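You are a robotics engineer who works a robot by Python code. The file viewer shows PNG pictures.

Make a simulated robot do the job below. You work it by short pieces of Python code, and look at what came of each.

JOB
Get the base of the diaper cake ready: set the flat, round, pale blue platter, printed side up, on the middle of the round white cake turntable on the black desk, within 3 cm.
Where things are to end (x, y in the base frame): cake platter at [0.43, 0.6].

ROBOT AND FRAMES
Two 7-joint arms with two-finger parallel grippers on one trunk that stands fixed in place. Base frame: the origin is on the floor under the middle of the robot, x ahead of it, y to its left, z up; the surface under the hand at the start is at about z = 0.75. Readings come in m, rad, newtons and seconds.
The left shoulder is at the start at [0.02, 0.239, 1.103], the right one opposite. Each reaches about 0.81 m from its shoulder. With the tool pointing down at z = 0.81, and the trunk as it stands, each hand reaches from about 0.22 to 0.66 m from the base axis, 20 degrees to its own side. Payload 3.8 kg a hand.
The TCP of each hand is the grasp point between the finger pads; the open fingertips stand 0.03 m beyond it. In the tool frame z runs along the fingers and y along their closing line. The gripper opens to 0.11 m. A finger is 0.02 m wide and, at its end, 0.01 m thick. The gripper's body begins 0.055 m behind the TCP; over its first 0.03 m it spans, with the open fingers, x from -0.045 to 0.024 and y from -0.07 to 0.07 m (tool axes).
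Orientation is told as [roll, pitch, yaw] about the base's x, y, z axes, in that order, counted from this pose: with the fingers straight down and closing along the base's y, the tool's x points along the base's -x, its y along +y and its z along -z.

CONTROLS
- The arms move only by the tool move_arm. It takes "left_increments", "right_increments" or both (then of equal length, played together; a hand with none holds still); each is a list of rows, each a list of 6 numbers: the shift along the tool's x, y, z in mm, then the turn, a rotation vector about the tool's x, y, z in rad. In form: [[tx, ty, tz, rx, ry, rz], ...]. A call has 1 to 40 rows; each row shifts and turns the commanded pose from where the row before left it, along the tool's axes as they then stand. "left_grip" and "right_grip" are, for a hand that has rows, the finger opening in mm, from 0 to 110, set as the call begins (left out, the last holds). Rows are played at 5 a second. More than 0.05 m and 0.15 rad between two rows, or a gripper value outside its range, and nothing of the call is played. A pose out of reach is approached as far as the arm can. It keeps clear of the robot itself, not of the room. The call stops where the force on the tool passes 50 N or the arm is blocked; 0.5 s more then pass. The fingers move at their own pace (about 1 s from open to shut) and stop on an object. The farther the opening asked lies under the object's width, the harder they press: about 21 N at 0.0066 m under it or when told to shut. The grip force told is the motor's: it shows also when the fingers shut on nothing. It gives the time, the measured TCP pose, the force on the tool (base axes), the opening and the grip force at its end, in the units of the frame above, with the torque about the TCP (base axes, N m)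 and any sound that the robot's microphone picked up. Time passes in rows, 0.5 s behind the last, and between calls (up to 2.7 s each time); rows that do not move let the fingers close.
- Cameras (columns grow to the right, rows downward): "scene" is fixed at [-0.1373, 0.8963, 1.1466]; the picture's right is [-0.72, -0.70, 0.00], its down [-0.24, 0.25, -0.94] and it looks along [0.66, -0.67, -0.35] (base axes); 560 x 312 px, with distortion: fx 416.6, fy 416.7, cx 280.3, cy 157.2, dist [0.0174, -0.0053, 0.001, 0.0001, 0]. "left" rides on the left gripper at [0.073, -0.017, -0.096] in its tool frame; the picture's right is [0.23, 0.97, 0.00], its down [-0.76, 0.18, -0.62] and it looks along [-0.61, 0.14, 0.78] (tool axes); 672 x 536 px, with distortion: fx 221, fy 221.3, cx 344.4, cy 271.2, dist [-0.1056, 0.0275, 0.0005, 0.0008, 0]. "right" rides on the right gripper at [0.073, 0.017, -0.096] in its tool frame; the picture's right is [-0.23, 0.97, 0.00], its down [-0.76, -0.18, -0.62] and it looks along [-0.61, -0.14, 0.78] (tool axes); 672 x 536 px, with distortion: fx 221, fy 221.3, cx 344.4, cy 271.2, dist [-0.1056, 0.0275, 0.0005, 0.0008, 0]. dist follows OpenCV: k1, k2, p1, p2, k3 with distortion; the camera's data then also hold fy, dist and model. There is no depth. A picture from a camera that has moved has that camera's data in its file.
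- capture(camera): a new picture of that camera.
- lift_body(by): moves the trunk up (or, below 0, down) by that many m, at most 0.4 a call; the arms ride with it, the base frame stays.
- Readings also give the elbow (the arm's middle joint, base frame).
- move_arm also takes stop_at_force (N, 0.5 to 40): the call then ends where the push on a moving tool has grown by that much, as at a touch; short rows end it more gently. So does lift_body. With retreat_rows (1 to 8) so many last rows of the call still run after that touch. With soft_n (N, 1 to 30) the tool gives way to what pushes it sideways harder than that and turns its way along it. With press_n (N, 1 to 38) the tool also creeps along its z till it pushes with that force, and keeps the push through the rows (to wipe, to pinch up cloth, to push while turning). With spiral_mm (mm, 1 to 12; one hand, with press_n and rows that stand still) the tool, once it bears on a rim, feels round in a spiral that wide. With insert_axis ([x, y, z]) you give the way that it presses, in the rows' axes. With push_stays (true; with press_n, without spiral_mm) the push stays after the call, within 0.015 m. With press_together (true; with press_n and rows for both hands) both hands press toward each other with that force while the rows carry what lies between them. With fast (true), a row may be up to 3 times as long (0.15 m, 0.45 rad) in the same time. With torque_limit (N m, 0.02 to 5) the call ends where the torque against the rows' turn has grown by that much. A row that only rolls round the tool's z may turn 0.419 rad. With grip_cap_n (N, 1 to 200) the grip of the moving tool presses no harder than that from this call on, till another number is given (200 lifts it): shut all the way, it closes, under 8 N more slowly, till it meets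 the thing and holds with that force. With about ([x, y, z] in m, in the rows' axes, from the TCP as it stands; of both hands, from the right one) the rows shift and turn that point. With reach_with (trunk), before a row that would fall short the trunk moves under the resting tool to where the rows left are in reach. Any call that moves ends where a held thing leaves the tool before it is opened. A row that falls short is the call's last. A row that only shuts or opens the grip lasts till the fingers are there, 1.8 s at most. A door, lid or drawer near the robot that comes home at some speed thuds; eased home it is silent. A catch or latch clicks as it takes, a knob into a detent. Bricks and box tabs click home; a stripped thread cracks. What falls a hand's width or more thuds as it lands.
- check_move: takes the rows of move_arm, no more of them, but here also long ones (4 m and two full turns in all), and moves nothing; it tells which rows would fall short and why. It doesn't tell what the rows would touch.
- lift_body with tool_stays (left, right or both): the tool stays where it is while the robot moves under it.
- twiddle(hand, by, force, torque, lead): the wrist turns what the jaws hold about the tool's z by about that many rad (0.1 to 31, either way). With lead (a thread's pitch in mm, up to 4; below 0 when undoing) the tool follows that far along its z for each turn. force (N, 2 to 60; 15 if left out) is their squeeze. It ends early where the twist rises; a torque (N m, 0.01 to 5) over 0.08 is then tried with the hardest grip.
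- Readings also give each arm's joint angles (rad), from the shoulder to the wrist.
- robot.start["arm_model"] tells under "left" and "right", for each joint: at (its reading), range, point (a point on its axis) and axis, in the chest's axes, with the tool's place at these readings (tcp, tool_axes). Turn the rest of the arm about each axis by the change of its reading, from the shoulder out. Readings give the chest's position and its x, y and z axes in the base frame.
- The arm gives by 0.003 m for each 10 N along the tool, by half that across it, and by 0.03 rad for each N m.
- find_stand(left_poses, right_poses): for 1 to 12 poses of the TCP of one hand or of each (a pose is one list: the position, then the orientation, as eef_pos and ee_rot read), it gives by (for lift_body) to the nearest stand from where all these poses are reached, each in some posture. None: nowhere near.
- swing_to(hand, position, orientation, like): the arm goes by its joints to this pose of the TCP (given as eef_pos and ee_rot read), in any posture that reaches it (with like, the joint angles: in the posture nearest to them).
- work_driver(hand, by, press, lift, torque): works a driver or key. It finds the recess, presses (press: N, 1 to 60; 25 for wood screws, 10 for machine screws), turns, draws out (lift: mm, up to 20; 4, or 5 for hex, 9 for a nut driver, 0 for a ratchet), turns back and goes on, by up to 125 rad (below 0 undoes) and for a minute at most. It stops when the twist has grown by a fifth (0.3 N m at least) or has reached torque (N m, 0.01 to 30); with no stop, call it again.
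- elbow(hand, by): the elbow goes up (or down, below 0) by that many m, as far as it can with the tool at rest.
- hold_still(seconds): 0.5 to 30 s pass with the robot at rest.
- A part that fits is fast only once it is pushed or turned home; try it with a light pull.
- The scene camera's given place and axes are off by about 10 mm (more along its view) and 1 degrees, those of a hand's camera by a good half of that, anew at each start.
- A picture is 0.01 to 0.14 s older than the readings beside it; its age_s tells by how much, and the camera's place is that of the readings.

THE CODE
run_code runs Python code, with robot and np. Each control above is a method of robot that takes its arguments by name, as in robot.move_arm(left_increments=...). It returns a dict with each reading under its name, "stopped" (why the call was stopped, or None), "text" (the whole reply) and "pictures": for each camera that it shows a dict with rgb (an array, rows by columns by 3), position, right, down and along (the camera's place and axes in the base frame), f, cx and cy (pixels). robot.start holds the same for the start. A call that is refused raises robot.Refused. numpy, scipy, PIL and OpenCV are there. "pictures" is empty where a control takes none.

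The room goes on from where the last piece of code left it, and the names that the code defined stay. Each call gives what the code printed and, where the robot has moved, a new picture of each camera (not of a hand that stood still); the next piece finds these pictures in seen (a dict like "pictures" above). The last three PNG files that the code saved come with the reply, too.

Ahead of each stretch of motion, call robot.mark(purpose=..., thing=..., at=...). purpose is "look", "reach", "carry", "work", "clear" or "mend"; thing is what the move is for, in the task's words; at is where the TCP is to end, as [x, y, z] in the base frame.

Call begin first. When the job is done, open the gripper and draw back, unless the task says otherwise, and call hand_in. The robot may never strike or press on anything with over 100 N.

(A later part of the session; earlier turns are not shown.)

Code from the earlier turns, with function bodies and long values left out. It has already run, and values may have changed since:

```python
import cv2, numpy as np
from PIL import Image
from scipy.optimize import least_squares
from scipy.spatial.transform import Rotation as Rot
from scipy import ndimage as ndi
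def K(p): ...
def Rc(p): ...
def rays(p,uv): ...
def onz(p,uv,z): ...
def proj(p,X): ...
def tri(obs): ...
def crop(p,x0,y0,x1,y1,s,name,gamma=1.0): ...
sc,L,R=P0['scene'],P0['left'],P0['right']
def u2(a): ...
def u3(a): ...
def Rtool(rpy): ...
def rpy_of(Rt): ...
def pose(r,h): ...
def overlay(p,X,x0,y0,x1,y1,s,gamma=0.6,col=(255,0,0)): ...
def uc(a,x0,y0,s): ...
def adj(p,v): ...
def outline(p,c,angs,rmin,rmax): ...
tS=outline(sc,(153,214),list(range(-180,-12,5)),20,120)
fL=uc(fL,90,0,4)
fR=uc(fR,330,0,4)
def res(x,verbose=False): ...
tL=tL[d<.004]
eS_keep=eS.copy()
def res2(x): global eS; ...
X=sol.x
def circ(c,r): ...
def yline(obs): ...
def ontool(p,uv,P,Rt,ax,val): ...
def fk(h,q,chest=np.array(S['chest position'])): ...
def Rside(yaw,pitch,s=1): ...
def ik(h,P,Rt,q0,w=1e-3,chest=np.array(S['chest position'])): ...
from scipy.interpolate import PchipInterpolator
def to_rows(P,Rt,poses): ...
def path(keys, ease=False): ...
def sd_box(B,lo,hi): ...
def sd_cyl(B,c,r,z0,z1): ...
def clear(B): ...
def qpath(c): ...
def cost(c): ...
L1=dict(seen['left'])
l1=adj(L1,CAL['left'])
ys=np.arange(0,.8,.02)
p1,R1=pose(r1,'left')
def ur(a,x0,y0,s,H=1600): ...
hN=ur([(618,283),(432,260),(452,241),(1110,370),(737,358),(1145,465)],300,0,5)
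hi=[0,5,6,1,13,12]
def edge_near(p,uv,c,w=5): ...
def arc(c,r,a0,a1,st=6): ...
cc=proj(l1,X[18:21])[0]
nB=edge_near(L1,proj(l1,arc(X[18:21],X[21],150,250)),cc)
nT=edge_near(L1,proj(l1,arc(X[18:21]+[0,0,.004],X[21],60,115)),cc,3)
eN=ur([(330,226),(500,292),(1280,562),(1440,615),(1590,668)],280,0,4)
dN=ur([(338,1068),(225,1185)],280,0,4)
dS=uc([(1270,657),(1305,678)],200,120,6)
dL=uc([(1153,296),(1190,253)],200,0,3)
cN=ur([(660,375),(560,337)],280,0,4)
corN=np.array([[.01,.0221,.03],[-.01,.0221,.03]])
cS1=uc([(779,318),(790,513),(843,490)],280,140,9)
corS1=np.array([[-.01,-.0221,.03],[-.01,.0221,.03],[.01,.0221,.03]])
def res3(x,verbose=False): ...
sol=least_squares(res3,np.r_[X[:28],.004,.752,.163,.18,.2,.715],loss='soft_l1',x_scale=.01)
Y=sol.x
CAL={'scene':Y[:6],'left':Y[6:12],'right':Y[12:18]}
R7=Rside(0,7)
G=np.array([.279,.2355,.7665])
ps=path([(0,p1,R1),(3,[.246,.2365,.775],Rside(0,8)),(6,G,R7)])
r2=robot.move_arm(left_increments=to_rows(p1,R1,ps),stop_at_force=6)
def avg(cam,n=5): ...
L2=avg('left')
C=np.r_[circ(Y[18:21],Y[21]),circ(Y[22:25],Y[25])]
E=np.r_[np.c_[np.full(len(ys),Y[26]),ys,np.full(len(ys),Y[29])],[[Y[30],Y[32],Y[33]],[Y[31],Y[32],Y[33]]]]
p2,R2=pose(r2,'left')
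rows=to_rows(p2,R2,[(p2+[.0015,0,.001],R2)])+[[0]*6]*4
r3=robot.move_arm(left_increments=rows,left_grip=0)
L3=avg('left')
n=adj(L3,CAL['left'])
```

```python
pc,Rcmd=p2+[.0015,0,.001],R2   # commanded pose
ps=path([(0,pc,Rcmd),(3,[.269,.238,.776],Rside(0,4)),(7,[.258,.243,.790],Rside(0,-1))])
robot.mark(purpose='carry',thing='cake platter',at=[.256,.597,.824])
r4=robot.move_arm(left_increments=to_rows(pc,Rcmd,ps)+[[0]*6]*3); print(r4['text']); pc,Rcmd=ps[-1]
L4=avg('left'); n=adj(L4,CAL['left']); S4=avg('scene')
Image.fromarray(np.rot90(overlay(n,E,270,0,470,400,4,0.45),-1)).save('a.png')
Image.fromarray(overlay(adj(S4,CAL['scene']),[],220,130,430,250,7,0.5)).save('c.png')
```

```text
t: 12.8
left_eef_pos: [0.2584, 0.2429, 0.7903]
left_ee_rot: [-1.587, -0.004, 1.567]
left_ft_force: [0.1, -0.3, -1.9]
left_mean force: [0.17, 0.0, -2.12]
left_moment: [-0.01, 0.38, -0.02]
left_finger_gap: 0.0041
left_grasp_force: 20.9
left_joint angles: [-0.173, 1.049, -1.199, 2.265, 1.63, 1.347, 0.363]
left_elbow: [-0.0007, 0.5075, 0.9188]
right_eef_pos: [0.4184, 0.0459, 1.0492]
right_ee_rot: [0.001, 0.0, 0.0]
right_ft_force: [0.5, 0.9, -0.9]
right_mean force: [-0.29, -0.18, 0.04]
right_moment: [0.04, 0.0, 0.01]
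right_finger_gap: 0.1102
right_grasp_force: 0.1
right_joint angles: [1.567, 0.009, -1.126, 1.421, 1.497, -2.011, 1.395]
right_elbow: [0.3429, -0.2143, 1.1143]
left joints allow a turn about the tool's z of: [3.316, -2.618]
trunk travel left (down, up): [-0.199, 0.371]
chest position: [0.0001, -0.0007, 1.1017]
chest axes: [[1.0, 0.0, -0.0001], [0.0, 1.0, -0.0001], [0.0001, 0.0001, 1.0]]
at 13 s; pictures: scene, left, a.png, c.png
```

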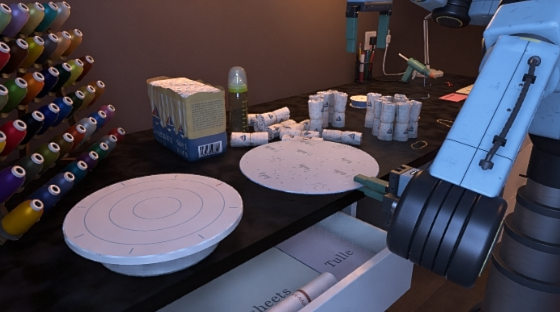

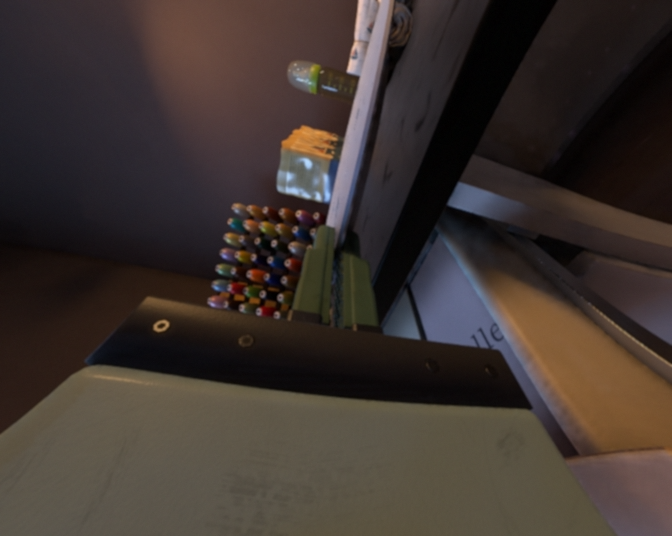

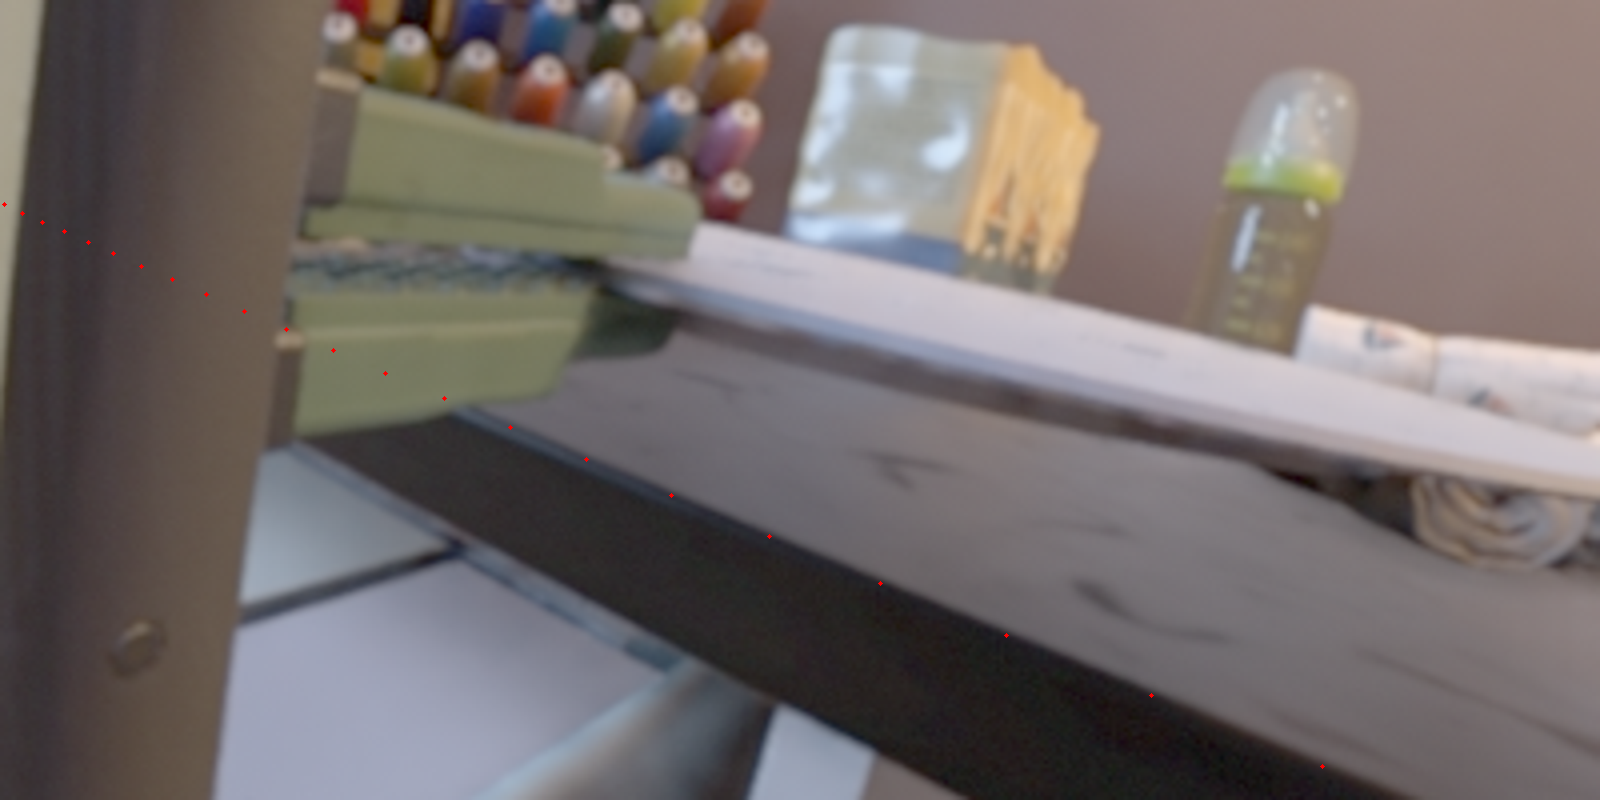

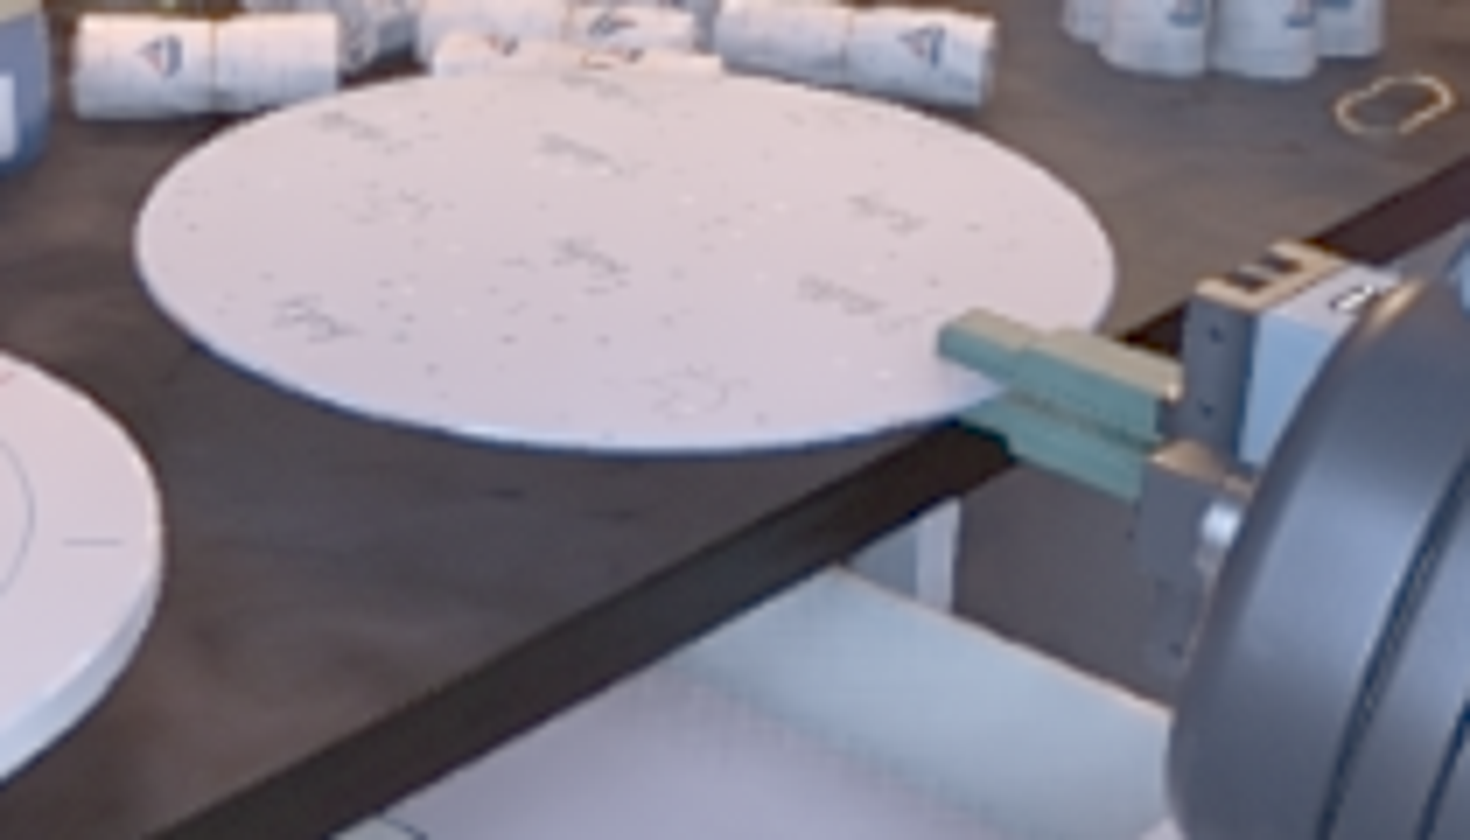

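```python
RAD=Y[21]
def disc(v,a0,a1,st,dz=0,r=None):
    t=np.radians(np.arange(a0,a1,st)); r=r or RAD
    return v[:3]+np.c_[r*np.cos(t),r*np.sin(t),np.full(len(t),dz)]@Rot.from_rotvec([v[3],v[4],0]).as_matrix().T
def cdist(cam,v,oo,dz=0,r=None):
    cur=proj(cam,disc(v,0,360,1.,dz,r)); out=[]
    for a in oo:
        i=np.argmin(((cur-a)**2).sum(1)); tg=cur[(i+1)%360]-cur[i-1]; tg/=np.linalg.norm(tg); out.append(tg[0]*(a-cur[i])[1]-tg[1]*(a-cur[i])[0])
    return np.array(out)
def fit_scene(Sx,v,top,bot,extra=None):
    s=adj(Sx,CAL['scene'])
    for w in (5,2.5):
        cc=proj(s,v[:3])[0]
        T=np.concatenate([edge_near(Sx,proj(s,disc(v,a,b,4)),cc,w) for a,b in top]); B=np.concatenate([edge_near(Sx,proj(s,disc(v,a,b,4,-.004)),cc,w) for a,b in bot])
        f=lambda v:np.r_[cdist(s,v,T),cdist(s,v,B,-.004),extra(v) if extra else []]
        so=least_squares(f,v,loss='soft_l1',f_scale=.5,x_scale=.01); v=so.x
    return v,np.sqrt(np.mean(so.fun**2))
p4,R4=pose(r4,'left')
def grip_con(p,Rt):
    g=p+Rt@[0,-.002,.018]
    return lambda v:[(g-v[:3])@Rot.from_rotvec([v[3],v[4],0]).as_matrix()[:,2]/.0003]
v0,e0=fit_scene(sc,np.r_[Y[18:21],0,0],[(0,50),(220,280)],[(60,200)],lambda v:[(v[2]-Y[20])/.0003]); print('start',v0,e0)
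v4,e=fit_scene(S4,np.r_[p4+R4@[0,-.002,.157],0,0],[(0,50),(220,270)],[(60,160)],grip_con(p4,R4)); print(v4,e,np.degrees(v4[3:]),'in tool',(v4[:3]-p4)@R4)
n=adj(L4,CAL['left'])
Image.fromarray(np.rot90(overlay(n,np.r_[disc(v4,0,360,6),disc(v4,100,290,6,-.014,.11)],270,0,470,400,4,0.45),-1)).save('a.png')
s=adj(S4,CAL['scene'])
Image.fromarray(overlay(s,np.r_[disc(v4,0,360,6),C[60:]],0,100,300,312,5,0.45)).save('c.png')
for nm,a,b in(('yellow',u3((110,612)),uc((1450,583),180,190,5)),('blue',u3((162,569)),uc((1192,683),180,190,5))): print(nm,tri([(s,a),(adj(L,CAL['left']),b)]))
print('yellow base on desk',onz(s,u3([(30,722)]),.75))
```

```text
start [0.4374 0.2342 0.7643 0.0041 0.0004] 0.32084539730498446
[ 0.4198  0.2376  0.7941  0.0023 -0.0104] 0.08944230276983772 [ 0.1305 -0.598 ] in tool [ 0.0047 -0.0012  0.1615]
yellow (array([0.5365, 0.7415, 0.8282]), [array([0.9, 0.9]), array([0.4, 0.9])])
blue (array([0.6494, 0.6877, 0.7988]), [array([-0.3, -0.4]), array([-0.1, -0.3])])
yellow base on desk [[0.6036 0.7788 0.75  ]]
at 13 s; pictures: a.png, c.png
```

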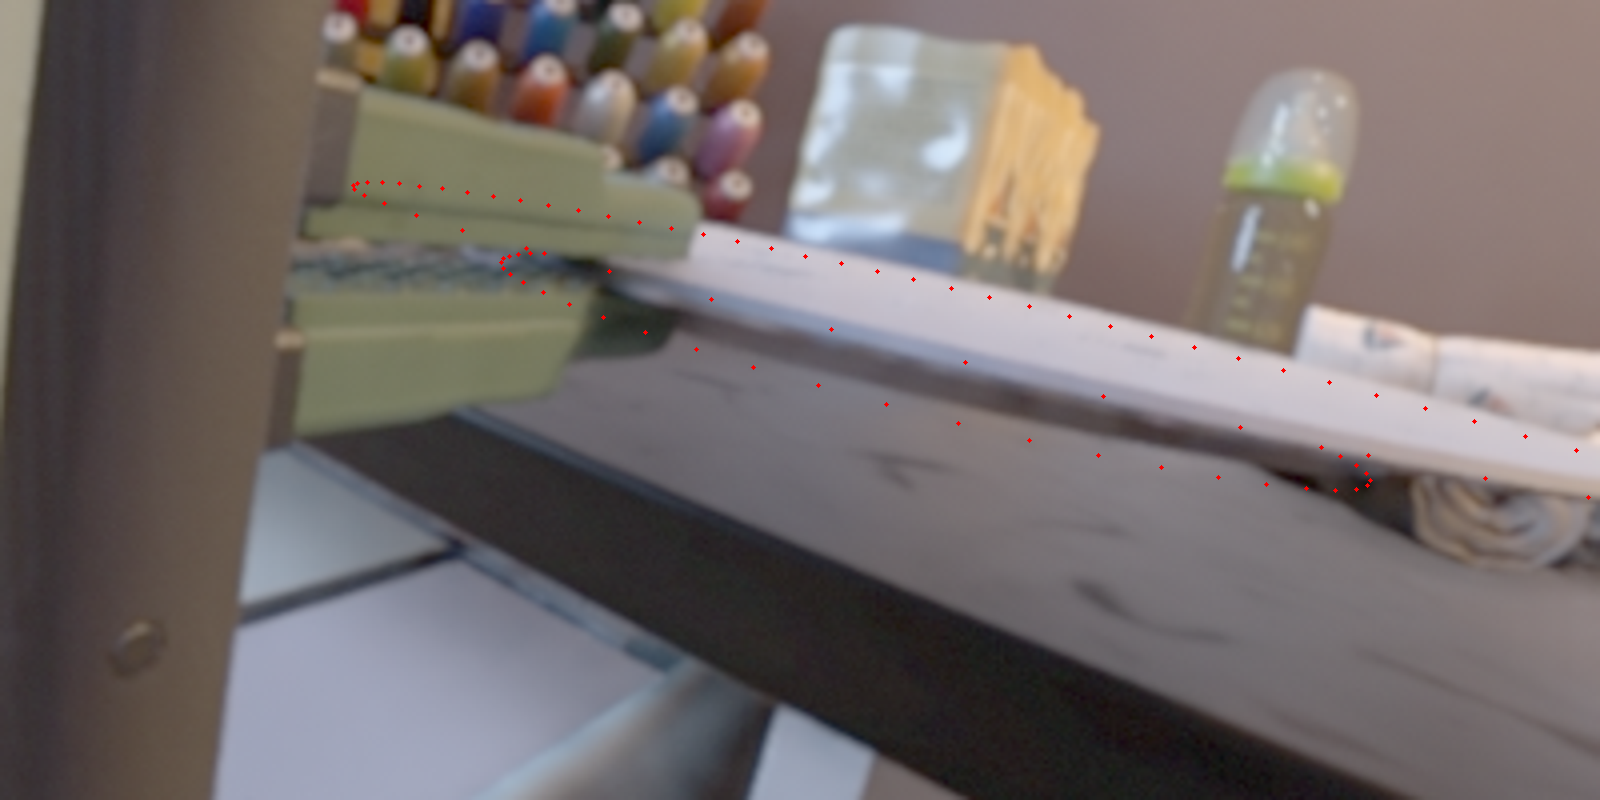

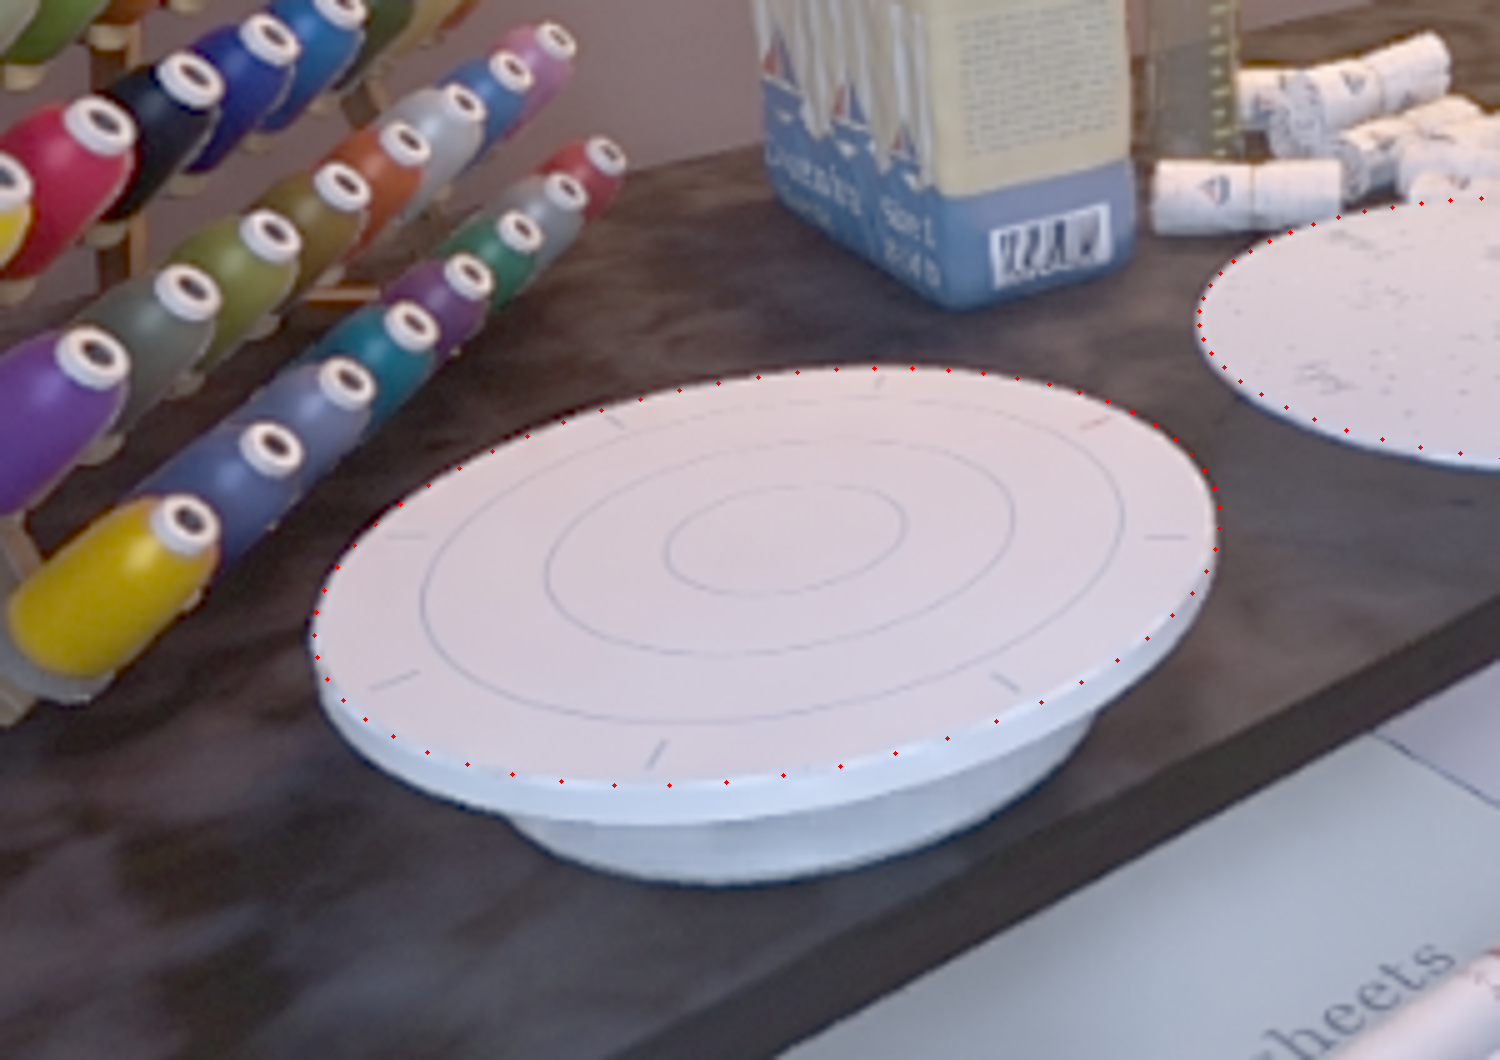

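```python
TC=np.array([.429,.597]); yw=20; dv=np.array([np.cos(np.radians(yw)),np.sin(np.radians(yw))]); lf=np.array([-dv[1],dv[0]])
Pxy=TC-.174*dv+.003*lf; print(Pxy)
N=22; t=np.arange(1,N+1)
sm=lambda a:np.clip(a,0,1)**2*(3-2*np.clip(a,0,1))
fr=sm(t/21.); zz=PchipInterpolator([0,1,3,5,8,17,22],[pc[2],pc[2]+.007,.820,.839,.849,.849,.837])(t)
ps=[(np.r_[pc[:2]+(Pxy-pc[:2])*a,z],Rside(yw*sm((a-.1)/.9),-1)) for a,z in zip(fr,zz)]
for p,Rn in ps[:10]:
    c=p+Rn@[.003,0,.16]; print(np.round(p,3),'rim gap to turntable',round(np.linalg.norm(c[:2]-TC)-.291,3))
rows=to_rows(pc,Rcmd,ps); ck=robot.check_move(left_increments=rows)['text']; print(ck)
if ck.startswith('every'):
    robot.mark(purpose='carry',thing='cake platter',at=[*Pxy.tolist(),.822])
    r5=robot.move_arm(left_increments=rows); print(r5['text']); pc,Rcmd=ps[-1]
    L5=avg('left'); n=adj(L5,CAL['left']); S5=avg('scene')
    Image.fromarray(np.rot90(overlay(n,C[60:],270,0,470,400,4,0.6),-1)).save('a.png')
    Image.fromarray(overlay(adj(S5,CAL['scene']),C[60:],0,100,340,312,5,0.6)).save('c.png')
```

```text
[0.2645 0.5403]
[0.258 0.245 0.797] rim gap to turntable 0.064
[0.258 0.251 0.808] rim gap to turntable 0.059
[0.258 0.259 0.82 ] rim gap to turntable 0.05
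[0.259 0.271 0.831] rim gap to turntable 0.038
[0.259 0.286 0.839] rim gap to turntable 0.023
[0.259 0.302 0.844] rim gap to turntable 0.005
[0.26  0.32  0.848] rim gap to turntable -0.016
[0.26  0.34  0.849] rim gap to turntable -0.039
[0.261 0.36  0.849] rim gap to turntable -0.065
[0.261 0.381 0.849] rim gap to turntable -0.092
every row is in reach
t: 17.5
left_eef_pos: [0.2653, 0.5413, 0.839]
left_ee_rot: [-1.588, -0.001, 1.916]
left_ft_force: [-0.4, -0.3, -2.5]
left_moment: [-0.13, 0.33, 0.0]
left_finger_gap: 0.0041
left_grasp_force: 20.7
left_joint angles: [-0.239, 1.712, -1.134, 2.087, 2.011, 1.571, 1.15]
left_elbow: [0.0364, 0.5615, 1.1195]
right_eef_pos: [0.4184, 0.046, 1.0492]
right_ee_rot: [0.001, 0.0, 0.0]
right_ft_force: [0.5, 0.3, 0.2]
right_moment: [0.0, 0.02, -0.02]
right_finger_gap: 0.1102
right_grasp_force: 0.0
right_joint angles: [1.567, 0.009, -1.126, 1.421, 1.497, -2.011, 1.395]
right_elbow: [0.3429, -0.2143, 1.1143]
left joints allow a turn about the tool's z of: [4.189, -1.745]
trunk travel left (down, up): [-0.199, 0.371]
chest position: [0.0001, -0.0005, 1.1017]
chest axes: [[1.0, 0.0, -0.0001], [0.0, 1.0, -0.0003], [0.0001, 0.0003, 1.0]]
at 18 s; pictures: scene, left, a.png, c.png
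```

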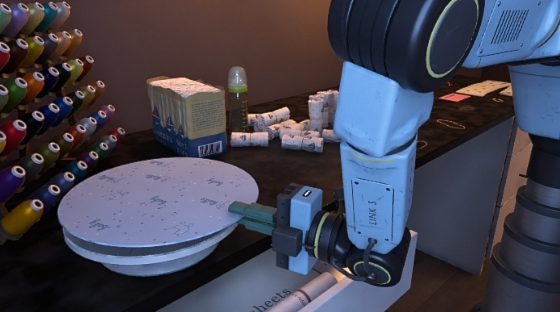

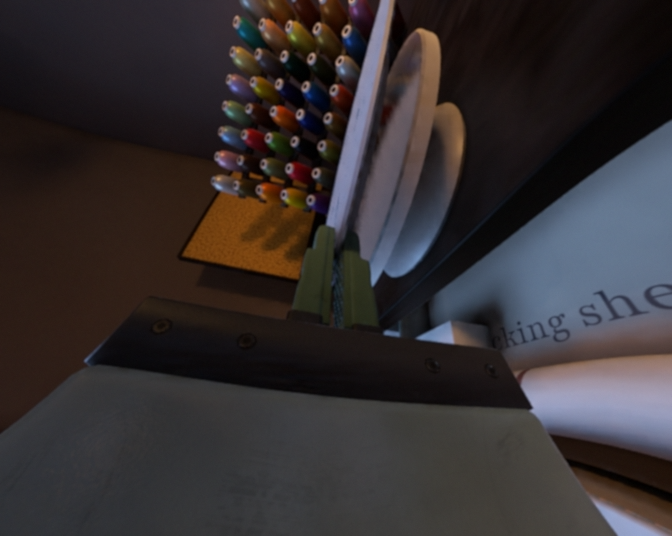

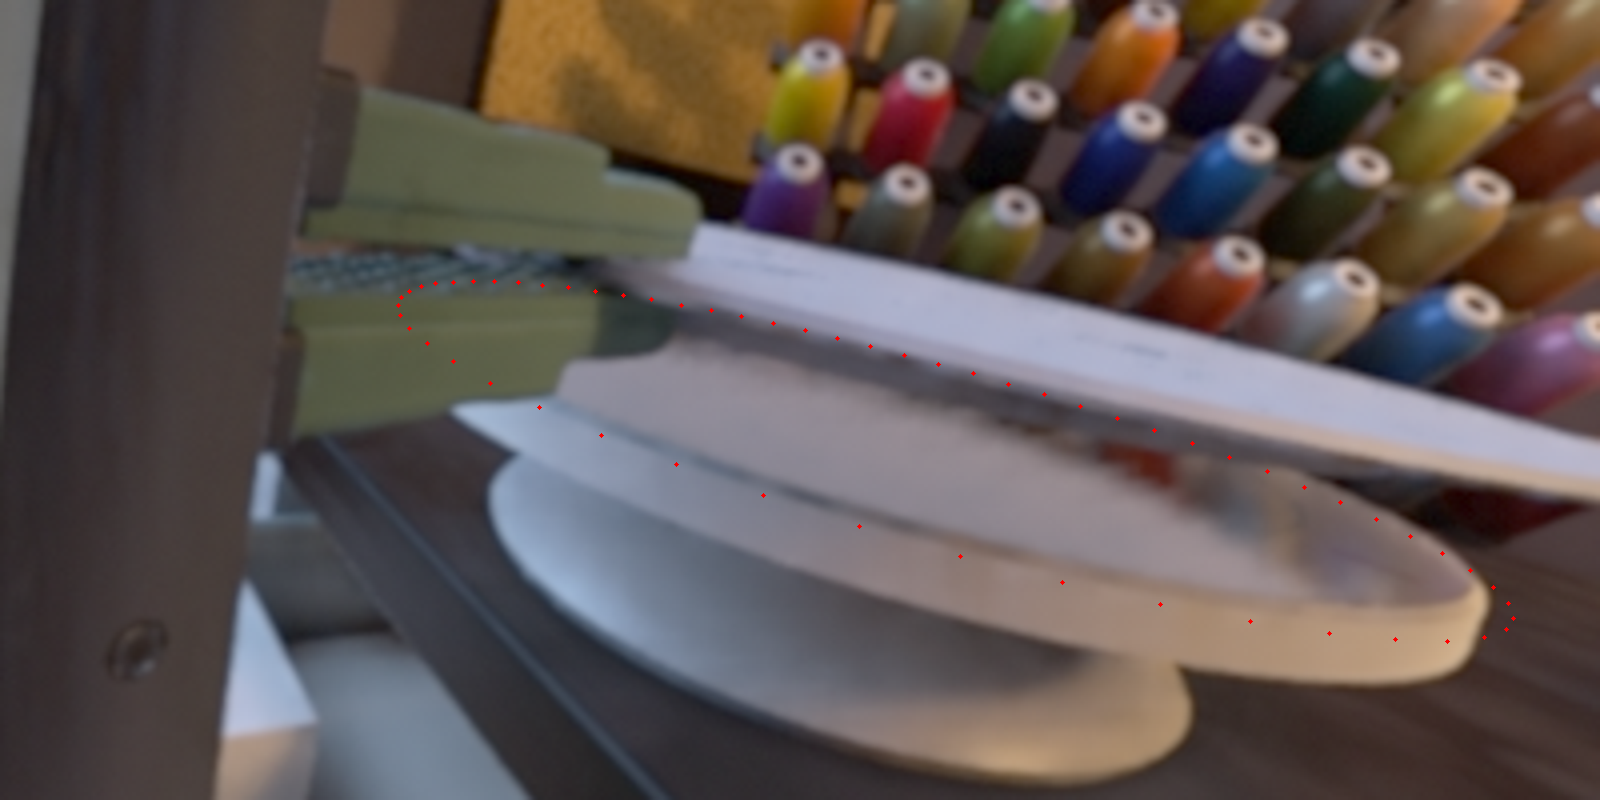

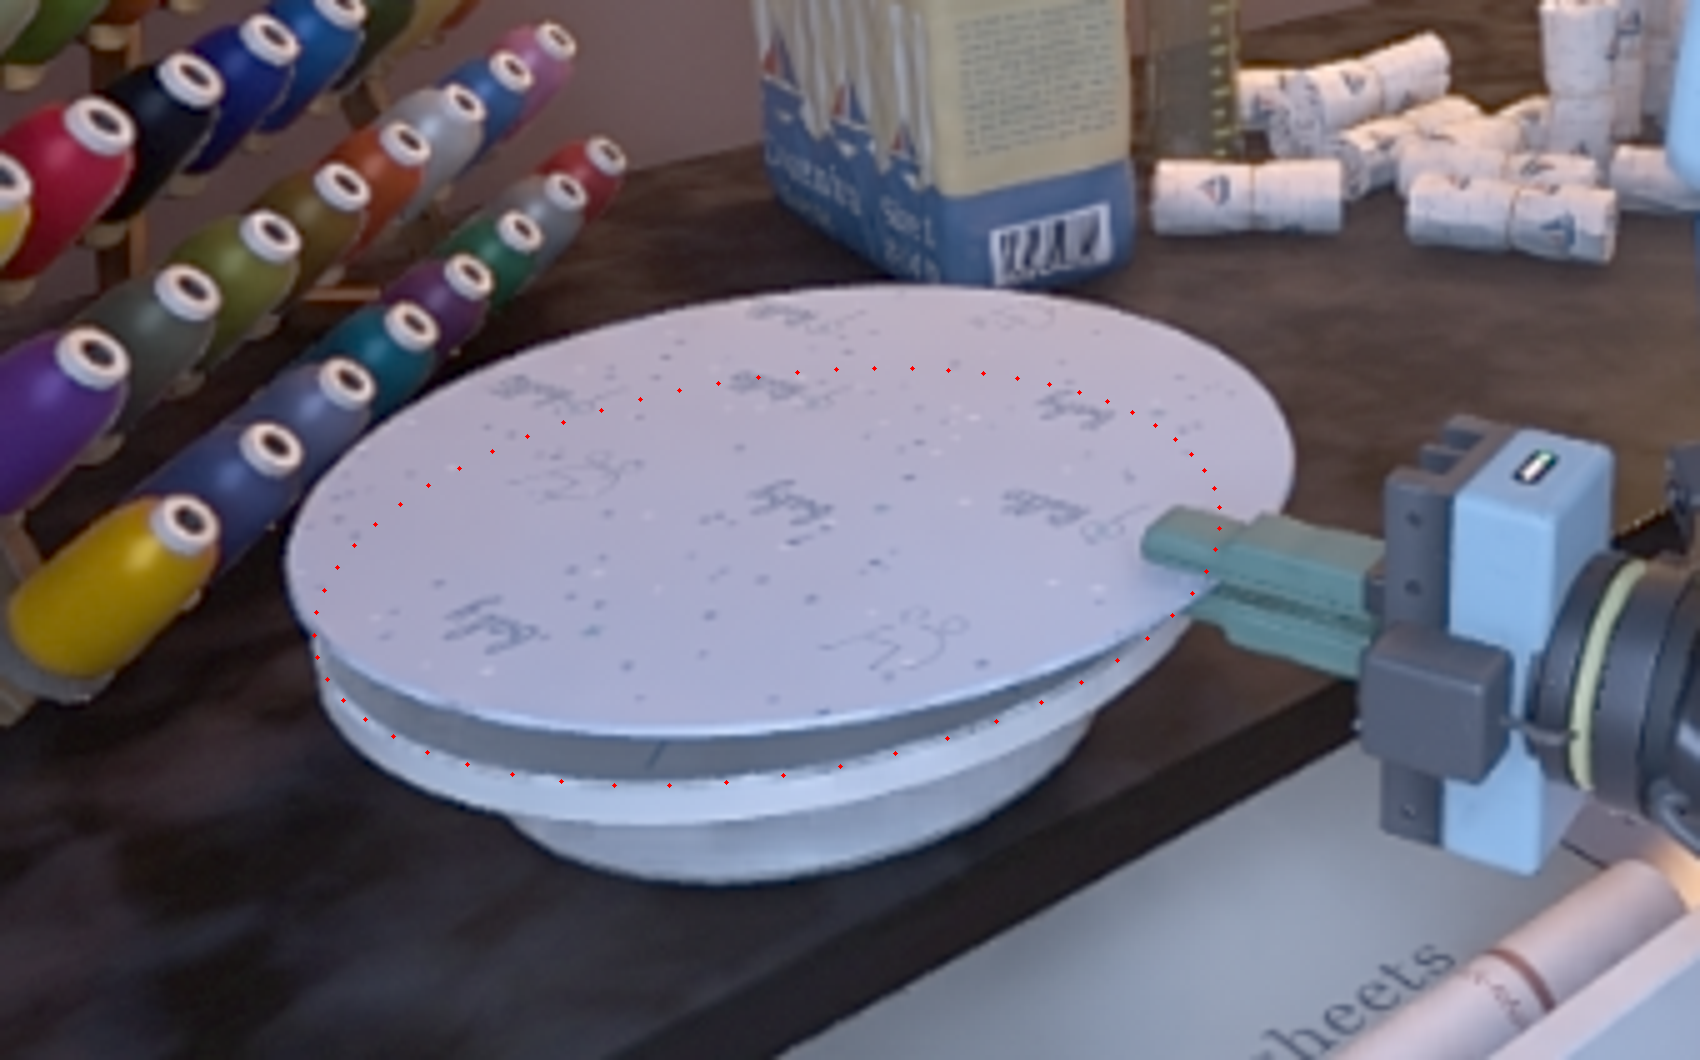

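```python
p5,R5=pose(r5,'left')
v5,e=fit_scene(S5,np.r_[p5+R5@[.003,-.002,.16],0,0],[(230,380)],[(55,70)],grip_con(p5,R5)); print('platter',v5,e,np.degrees(v5[3:]),'in tool',(v5[:3]-p5)@R5)
n=adj(L5,CAL['left']); s=adj(sc,CAL['scene']); l=adj(L,CAL['left'])
tN=ur([(560,402),(680,455),(800,496),(900,528),(1050,566),(1200,596),(1320,610),(1420,610),(1487,598),(1450,556),(1400,527),(1340,497)],270,0,4)
bN=ur([(455,412),(600,490),(750,549),(900,599),(1050,640),(1200,670),(1340,685),(1430,677)],270,0,4)
bS=uc([(400,772),(500,810),(620,825),(760,818),(900,788),(1020,748),(1150,672)],0,100,5)
def f(x):
    v=np.r_[x[:3],0,0]; return np.r_[cdist(n,v,tN,-.001,x[3])*1.5,cdist(n,v,bN,-x[4],x[3])*1.5,cdist(s,v,tS,0,x[3])*.5,cdist(s,v,bS,-x[4],x[3])*.5,cdist(l,v,tL,0,x[3])*.5]
so=least_squares(f,np.r_[Y[22:26],.014],x_scale=.01); T=so.x; print('turntable',T,np.sqrt(np.mean(so.fun**2))); print(so.fun[:20])
so=least_squares(lambda x:np.r_[f(x)[:20],(x[3]-.14)/.0005],T,x_scale=.01); print('hand cam only',so.x,np.sqrt(np.mean(so.fun**2)))
tip=p5+R5@[0,0,.03]; print('tip clearance',np.linalg.norm(tip[:2]-T[:2])-T[3],np.linalg.norm(tip[:2]-so.x[:2])-so.x[3])
```

```text
platter [ 0.4139  0.5928  0.8425  0.0003 -0.0091] 0.21327277221286697 [ 0.0143 -0.5211] in tool [ 0.0018 -0.0008  0.1573]
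turntable [0.4254 0.5974 0.8141 0.1372 0.0122] 0.7857572057201336
[-1.0994  0.8326  0.9022  1.553   1.0547  0.3705 -1.2996 -3.8343 -0.4305
  0.1711  0.1144  0.4916 -0.21   -0.0687 -0.5687 -0.281   0.215   0.3801
  0.3651 -0.7531]
hand cam only [0.4293 0.6009 0.8135 0.14   0.0125] 1.0333138141256921
tip clearance 0.0024559822229039407 0.004516159710144962
at 18 s; pictures: none, as the robot has not moved
```

```python
tgt=p5+[0,.0025,0]; tgt[2]=.8232
ps=path([(0,p5,R5),(3,tgt+[0,0,.005],Rside(19.8,0)),(6,tgt,Rside(19.8,.2))])
robot.mark(purpose='carry',thing='cake platter',at=tgt.tolist())
r6=robot.move_arm(left_increments=to_rows(p5,R5,ps)+[[0]*6]*3,stop_at_force=4); print(r6['text'])
L6=avg('left'); n=adj(L6,CAL['left']); S6=avg('scene')
Image.fromarray(np.rot90(overlay(n,[],270,0,470,400,4,0.6),-1)).save('a.png')
Image.fromarray(overlay(adj(S6,CAL['scene']),[],0,100,340,312,5,0.6)).save('c.png')
```

```text
t: 19.5
left_eef_pos: [0.2654, 0.5428, 0.8235]
left_ee_rot: [-1.578, -0.003, 1.915]
left_ft_force: [0.3, -0.1, -1.5]
left_mean force: [-0.04, 0.1, -2.32]
left_moment: [-0.12, 0.3, -0.04]
left_finger_gap: 0.0041
left_grasp_force: 21.1
left_joint angles: [-0.239, 1.669, -1.131, 2.04, 2.0, 1.545, 1.15]
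left_elbow: [0.0321, 0.5618, 1.1063]
right_eef_pos: [0.4184, 0.0459, 1.0492]
right_ee_rot: [0.001, 0.0, 0.0]
right_ft_force: [-0.1, 0.4, 0.6]
right_mean force: [-0.14, -0.09, -0.11]
right_moment: [0.03, -0.01, -0.03]
right_finger_gap: 0.1102
right_grasp_force: 0.1
right_joint angles: [1.567, 0.009, -1.126, 1.421, 1.497, -2.011, 1.395]
right_elbow: [0.3429, -0.2143, 1.1143]
left joints allow a turn about the tool's z of: [4.189, -1.745]
trunk travel left (down, up): [-0.199, 0.371]
chest position: [0.0001, -0.0006, 1.1017]
chest axes: [[1.0, 0.0, -0.0001], [0.0, 1.0, -0.0002], [0.0001, 0.0002, 1.0]]
at 20 s; pictures: scene, left, a.png, c.png
```

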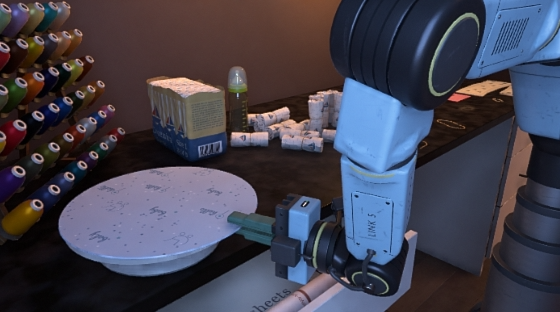

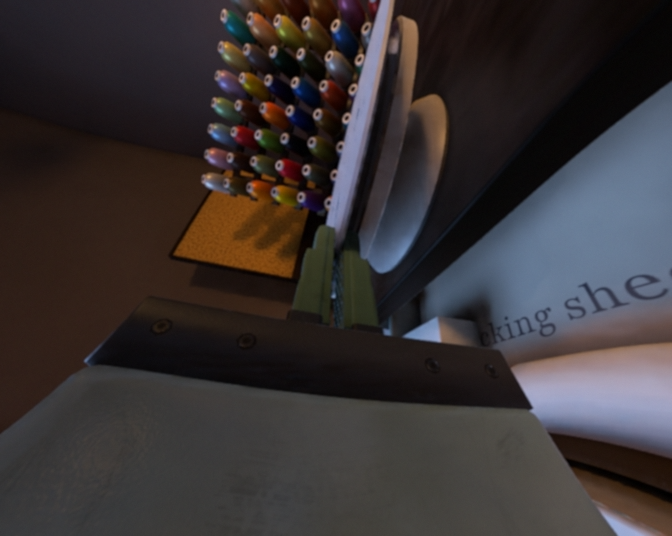

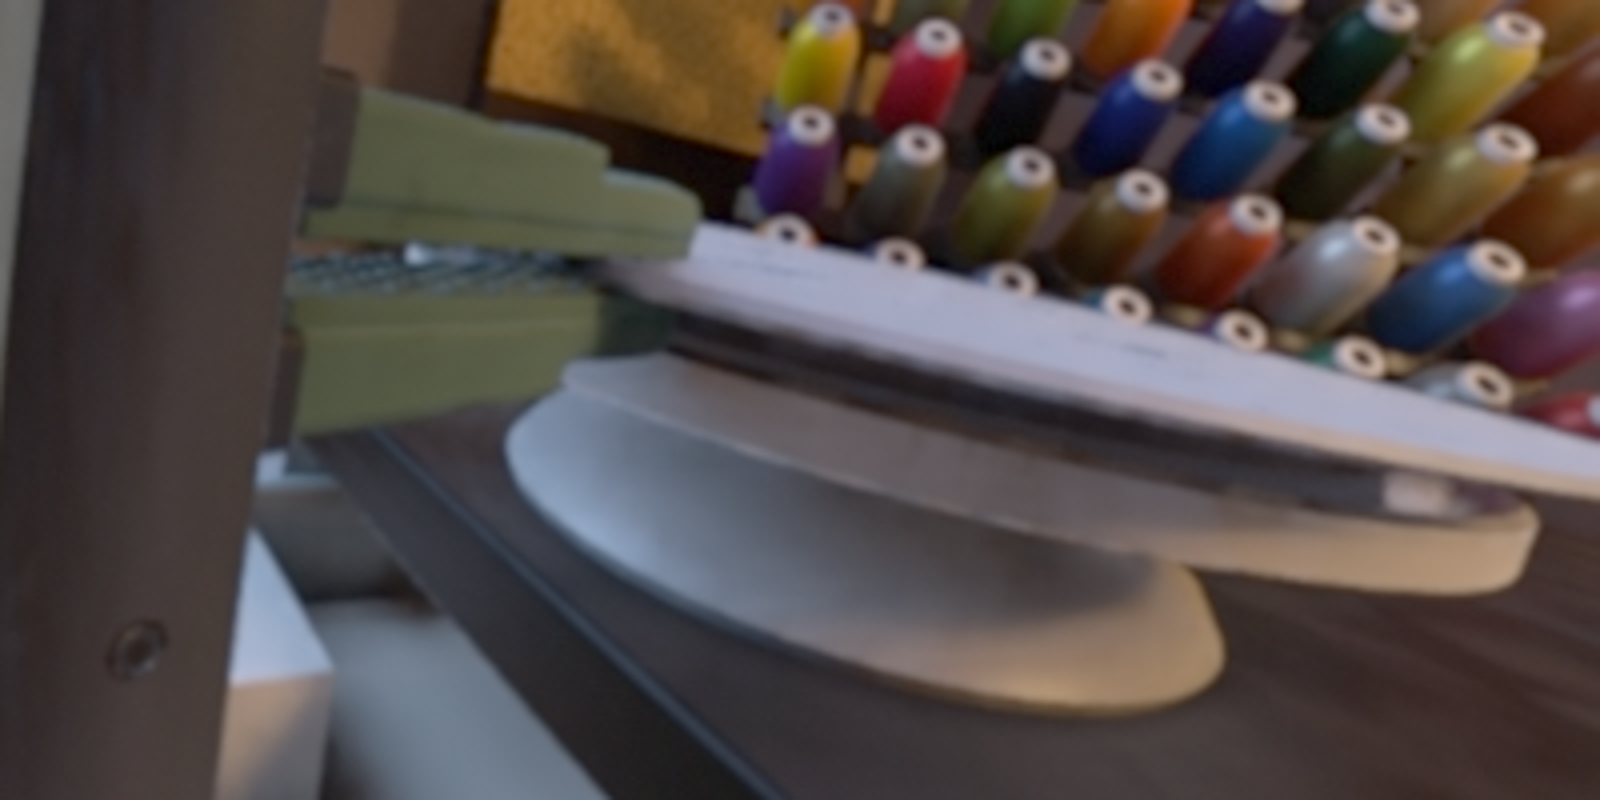

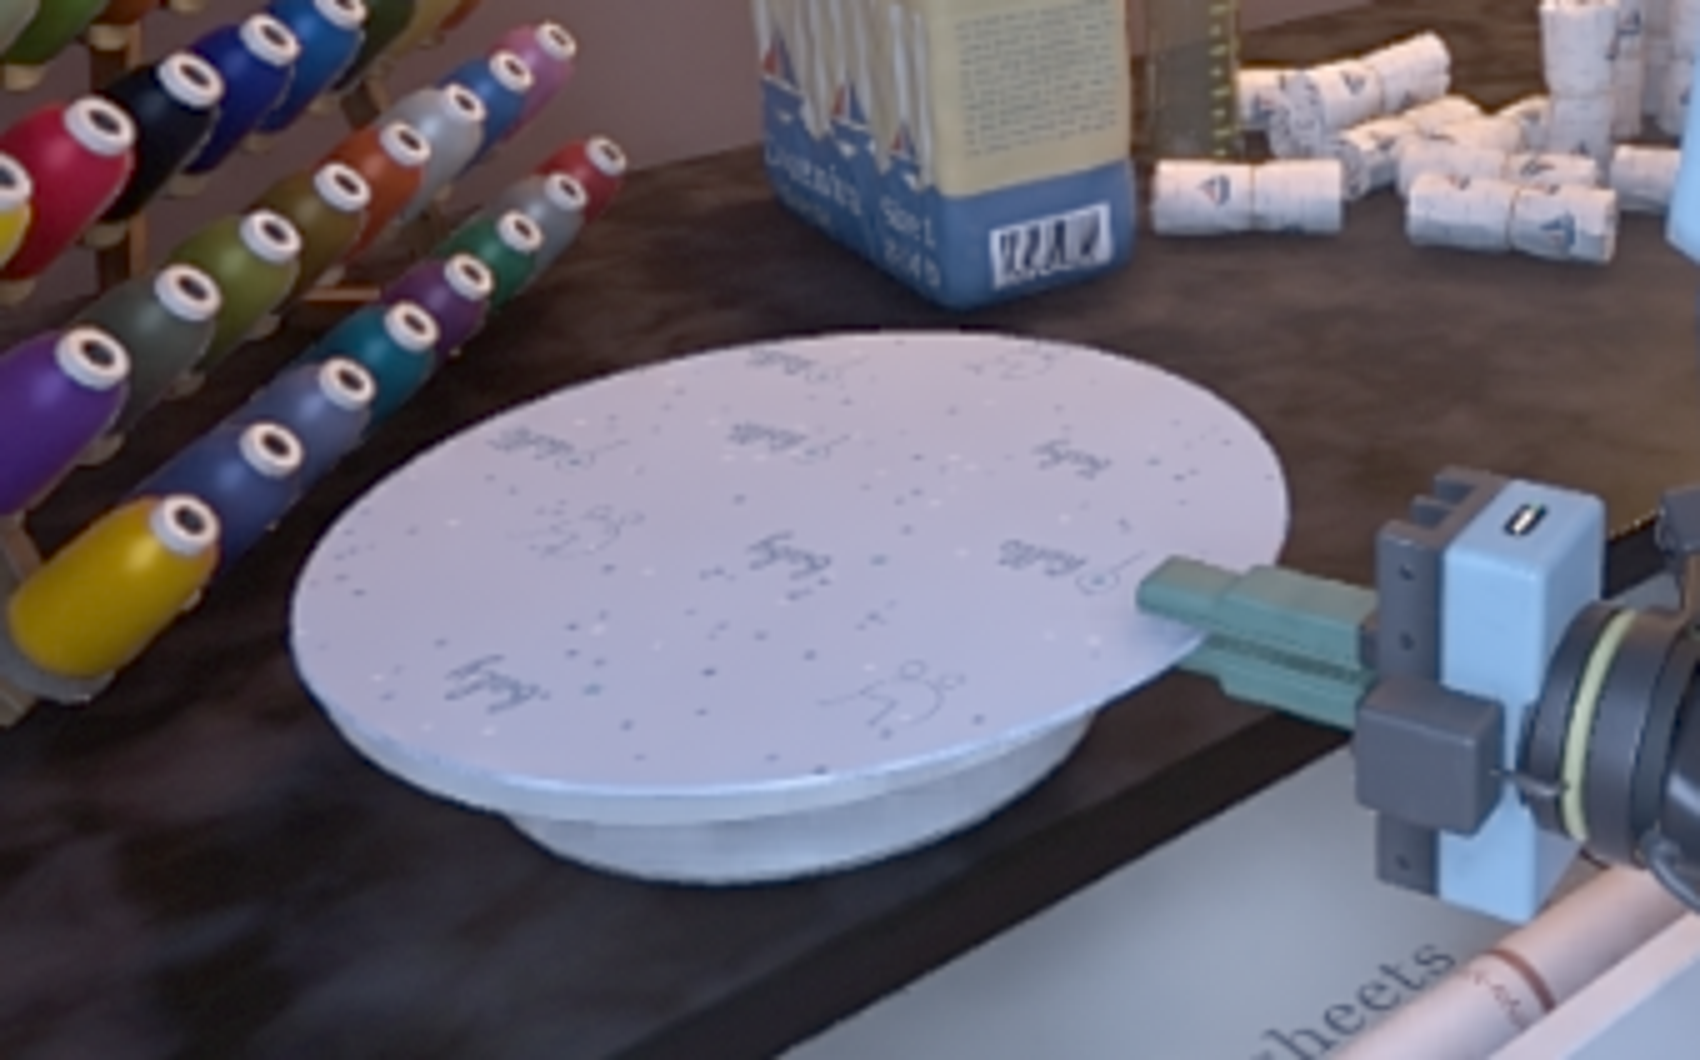

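```python
p6,R6=pose(r6,'left')
ps=path([(0,p6,R6),(3,p6+[0,0,-.0025],Rside(19.8,0))])
r7=robot.move_arm(left_increments=to_rows(p6,R6,ps)+[[0]*6]*3,stop_at_force=3); print(r7['text'])
```

```text
t: 20.9
left_eef_pos: [0.2663, 0.5435, 0.8216]
left_ee_rot: [-1.571, 0.001, 1.916]
left_ft_force: [-0.2, -0.4, 0.0]
left_mean force: [-0.22, 0.08, -0.21]
left_moment: [0.06, 0.09, -0.02]
left_finger_gap: 0.0041
left_grasp_force: 21.0
left_joint angles: [-0.239, 1.667, -1.129, 2.039, 2.002, 1.539, 1.154]
left_elbow: [0.033, 0.5636, 1.1044]
right_eef_pos: [0.4184, 0.0458, 1.0492]
right_ee_rot: [0.001, 0.0, 0.0]
right_ft_force: [0.6, 0.0, -1.1]
right_mean force: [-0.42, 0.17, -0.04]
right_moment: [0.02, 0.04, 0.01]
right_finger_gap: 0.1102
right_grasp_force: 0.1
right_joint angles: [1.567, 0.009, -1.126, 1.421, 1.497, -2.011, 1.395]
right_elbow: [0.3429, -0.2143, 1.1143]
left joints allow a turn about the tool's z of: [4.189, -1.745]
trunk travel left (down, up): [-0.199, 0.371]
chest position: [-0.0, -0.0008, 1.1017]
chest axes: [[1.0, 0.0, 0.0], [0.0, 1.0, 0.0], [0.0, 0.0, 1.0]]
at 21 s; pictures: scene
```

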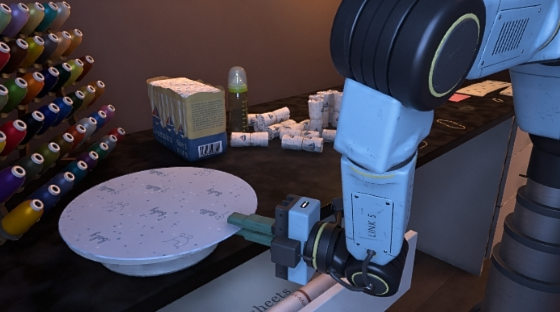

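```python
p7,R7_=pose(r7,'left')
back=[[0,0,-d,0,0,0] for d in (6,14,20,20,16,9)]
print(robot.check_move(left_increments=back)['text'])
robot.mark(purpose='clear',thing='cake platter',at=(p7+R7_@[0,0,-.085]).tolist())
r8=robot.move_arm(left_increments=[[0]*6],left_grip=60); print(r8['left_finger_gap'],r8['left_ft_force'],r8['stopped'])
if r8['stopped'] is None and r8['left_finger_gap']>.04:
    r9=robot.move_arm(left_increments=back); print(r9['text'])
    S9=avg('scene'); L9=avg('left')
    v9,e=fit_scene(S9,np.array([.415,.595,.8236,0,0]),[(230,380)],[(55,70),(175,215)],lambda v:[(v[2]-.8236)/.0003]); print('platter',v9,e,'off target',np.linalg.norm(v9[:2]-[.43,.6]),'off turntable',np.linalg.norm(v9[:2]-T[:2]))
    n=adj(L9,CAL['left'])
    Image.fromarray(np.rot90(overlay(n,disc(v9,0,360,6),270,0,470,400,4,0.6),-1)).save('a.png')
    Image.fromarray(np.vstack([overlay(sc,[],0,40,560,300,3,.7),overlay(S9,[],0,40,560,300,3,.7)])).save('c.png')
```

```text
every row is in reach
0.06 [-0.3, 0.4, -0.1] None
t: 23.6
left_eef_pos: [0.1865, 0.5133, 0.8223]
left_ee_rot: [-1.565, 0.005, 1.918]
left_ft_force: [-0.2, -0.3, 0.0]
left_moment: [0.01, -0.04, -0.01]
left_finger_gap: 0.06
left_grasp_force: 0.1
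left_joint angles: [-0.356, 1.658, -1.279, 2.138, 1.878, 1.789, 1.138]
left_elbow: [0.0286, 0.5609, 1.0989]
right_eef_pos: [0.4184, 0.0458, 1.0492]
right_ee_rot: [0.001, 0.0, 0.0]
right_ft_force: [0.0, 0.2, -0.2]
right_moment: [-0.02, 0.02, 0.03]
right_finger_gap: 0.1102
right_grasp_force: 0.0
right_joint angles: [1.567, 0.009, -1.126, 1.421, 1.497, -2.011, 1.395]
right_elbow: [0.3429, -0.2143, 1.1143]
left joints allow a turn about the tool's z of: [4.014, -1.745]
trunk travel left (down, up): [-0.199, 0.371]
chest position: [0.0001, -0.0008, 1.1017]
chest axes: [[1.0, 0.0, -0.0001], [0.0, 1.0, 0.0], [0.0001, 0.0, 1.0]]
platter [ 0.4145  0.5948  0.8236 -0.0023  0.0006] 0.18536728329558808 off target 0.016360090366490682 off turntable 0.011212042639050668
at 24 s; pictures: scene, left, a.png, c.png
```

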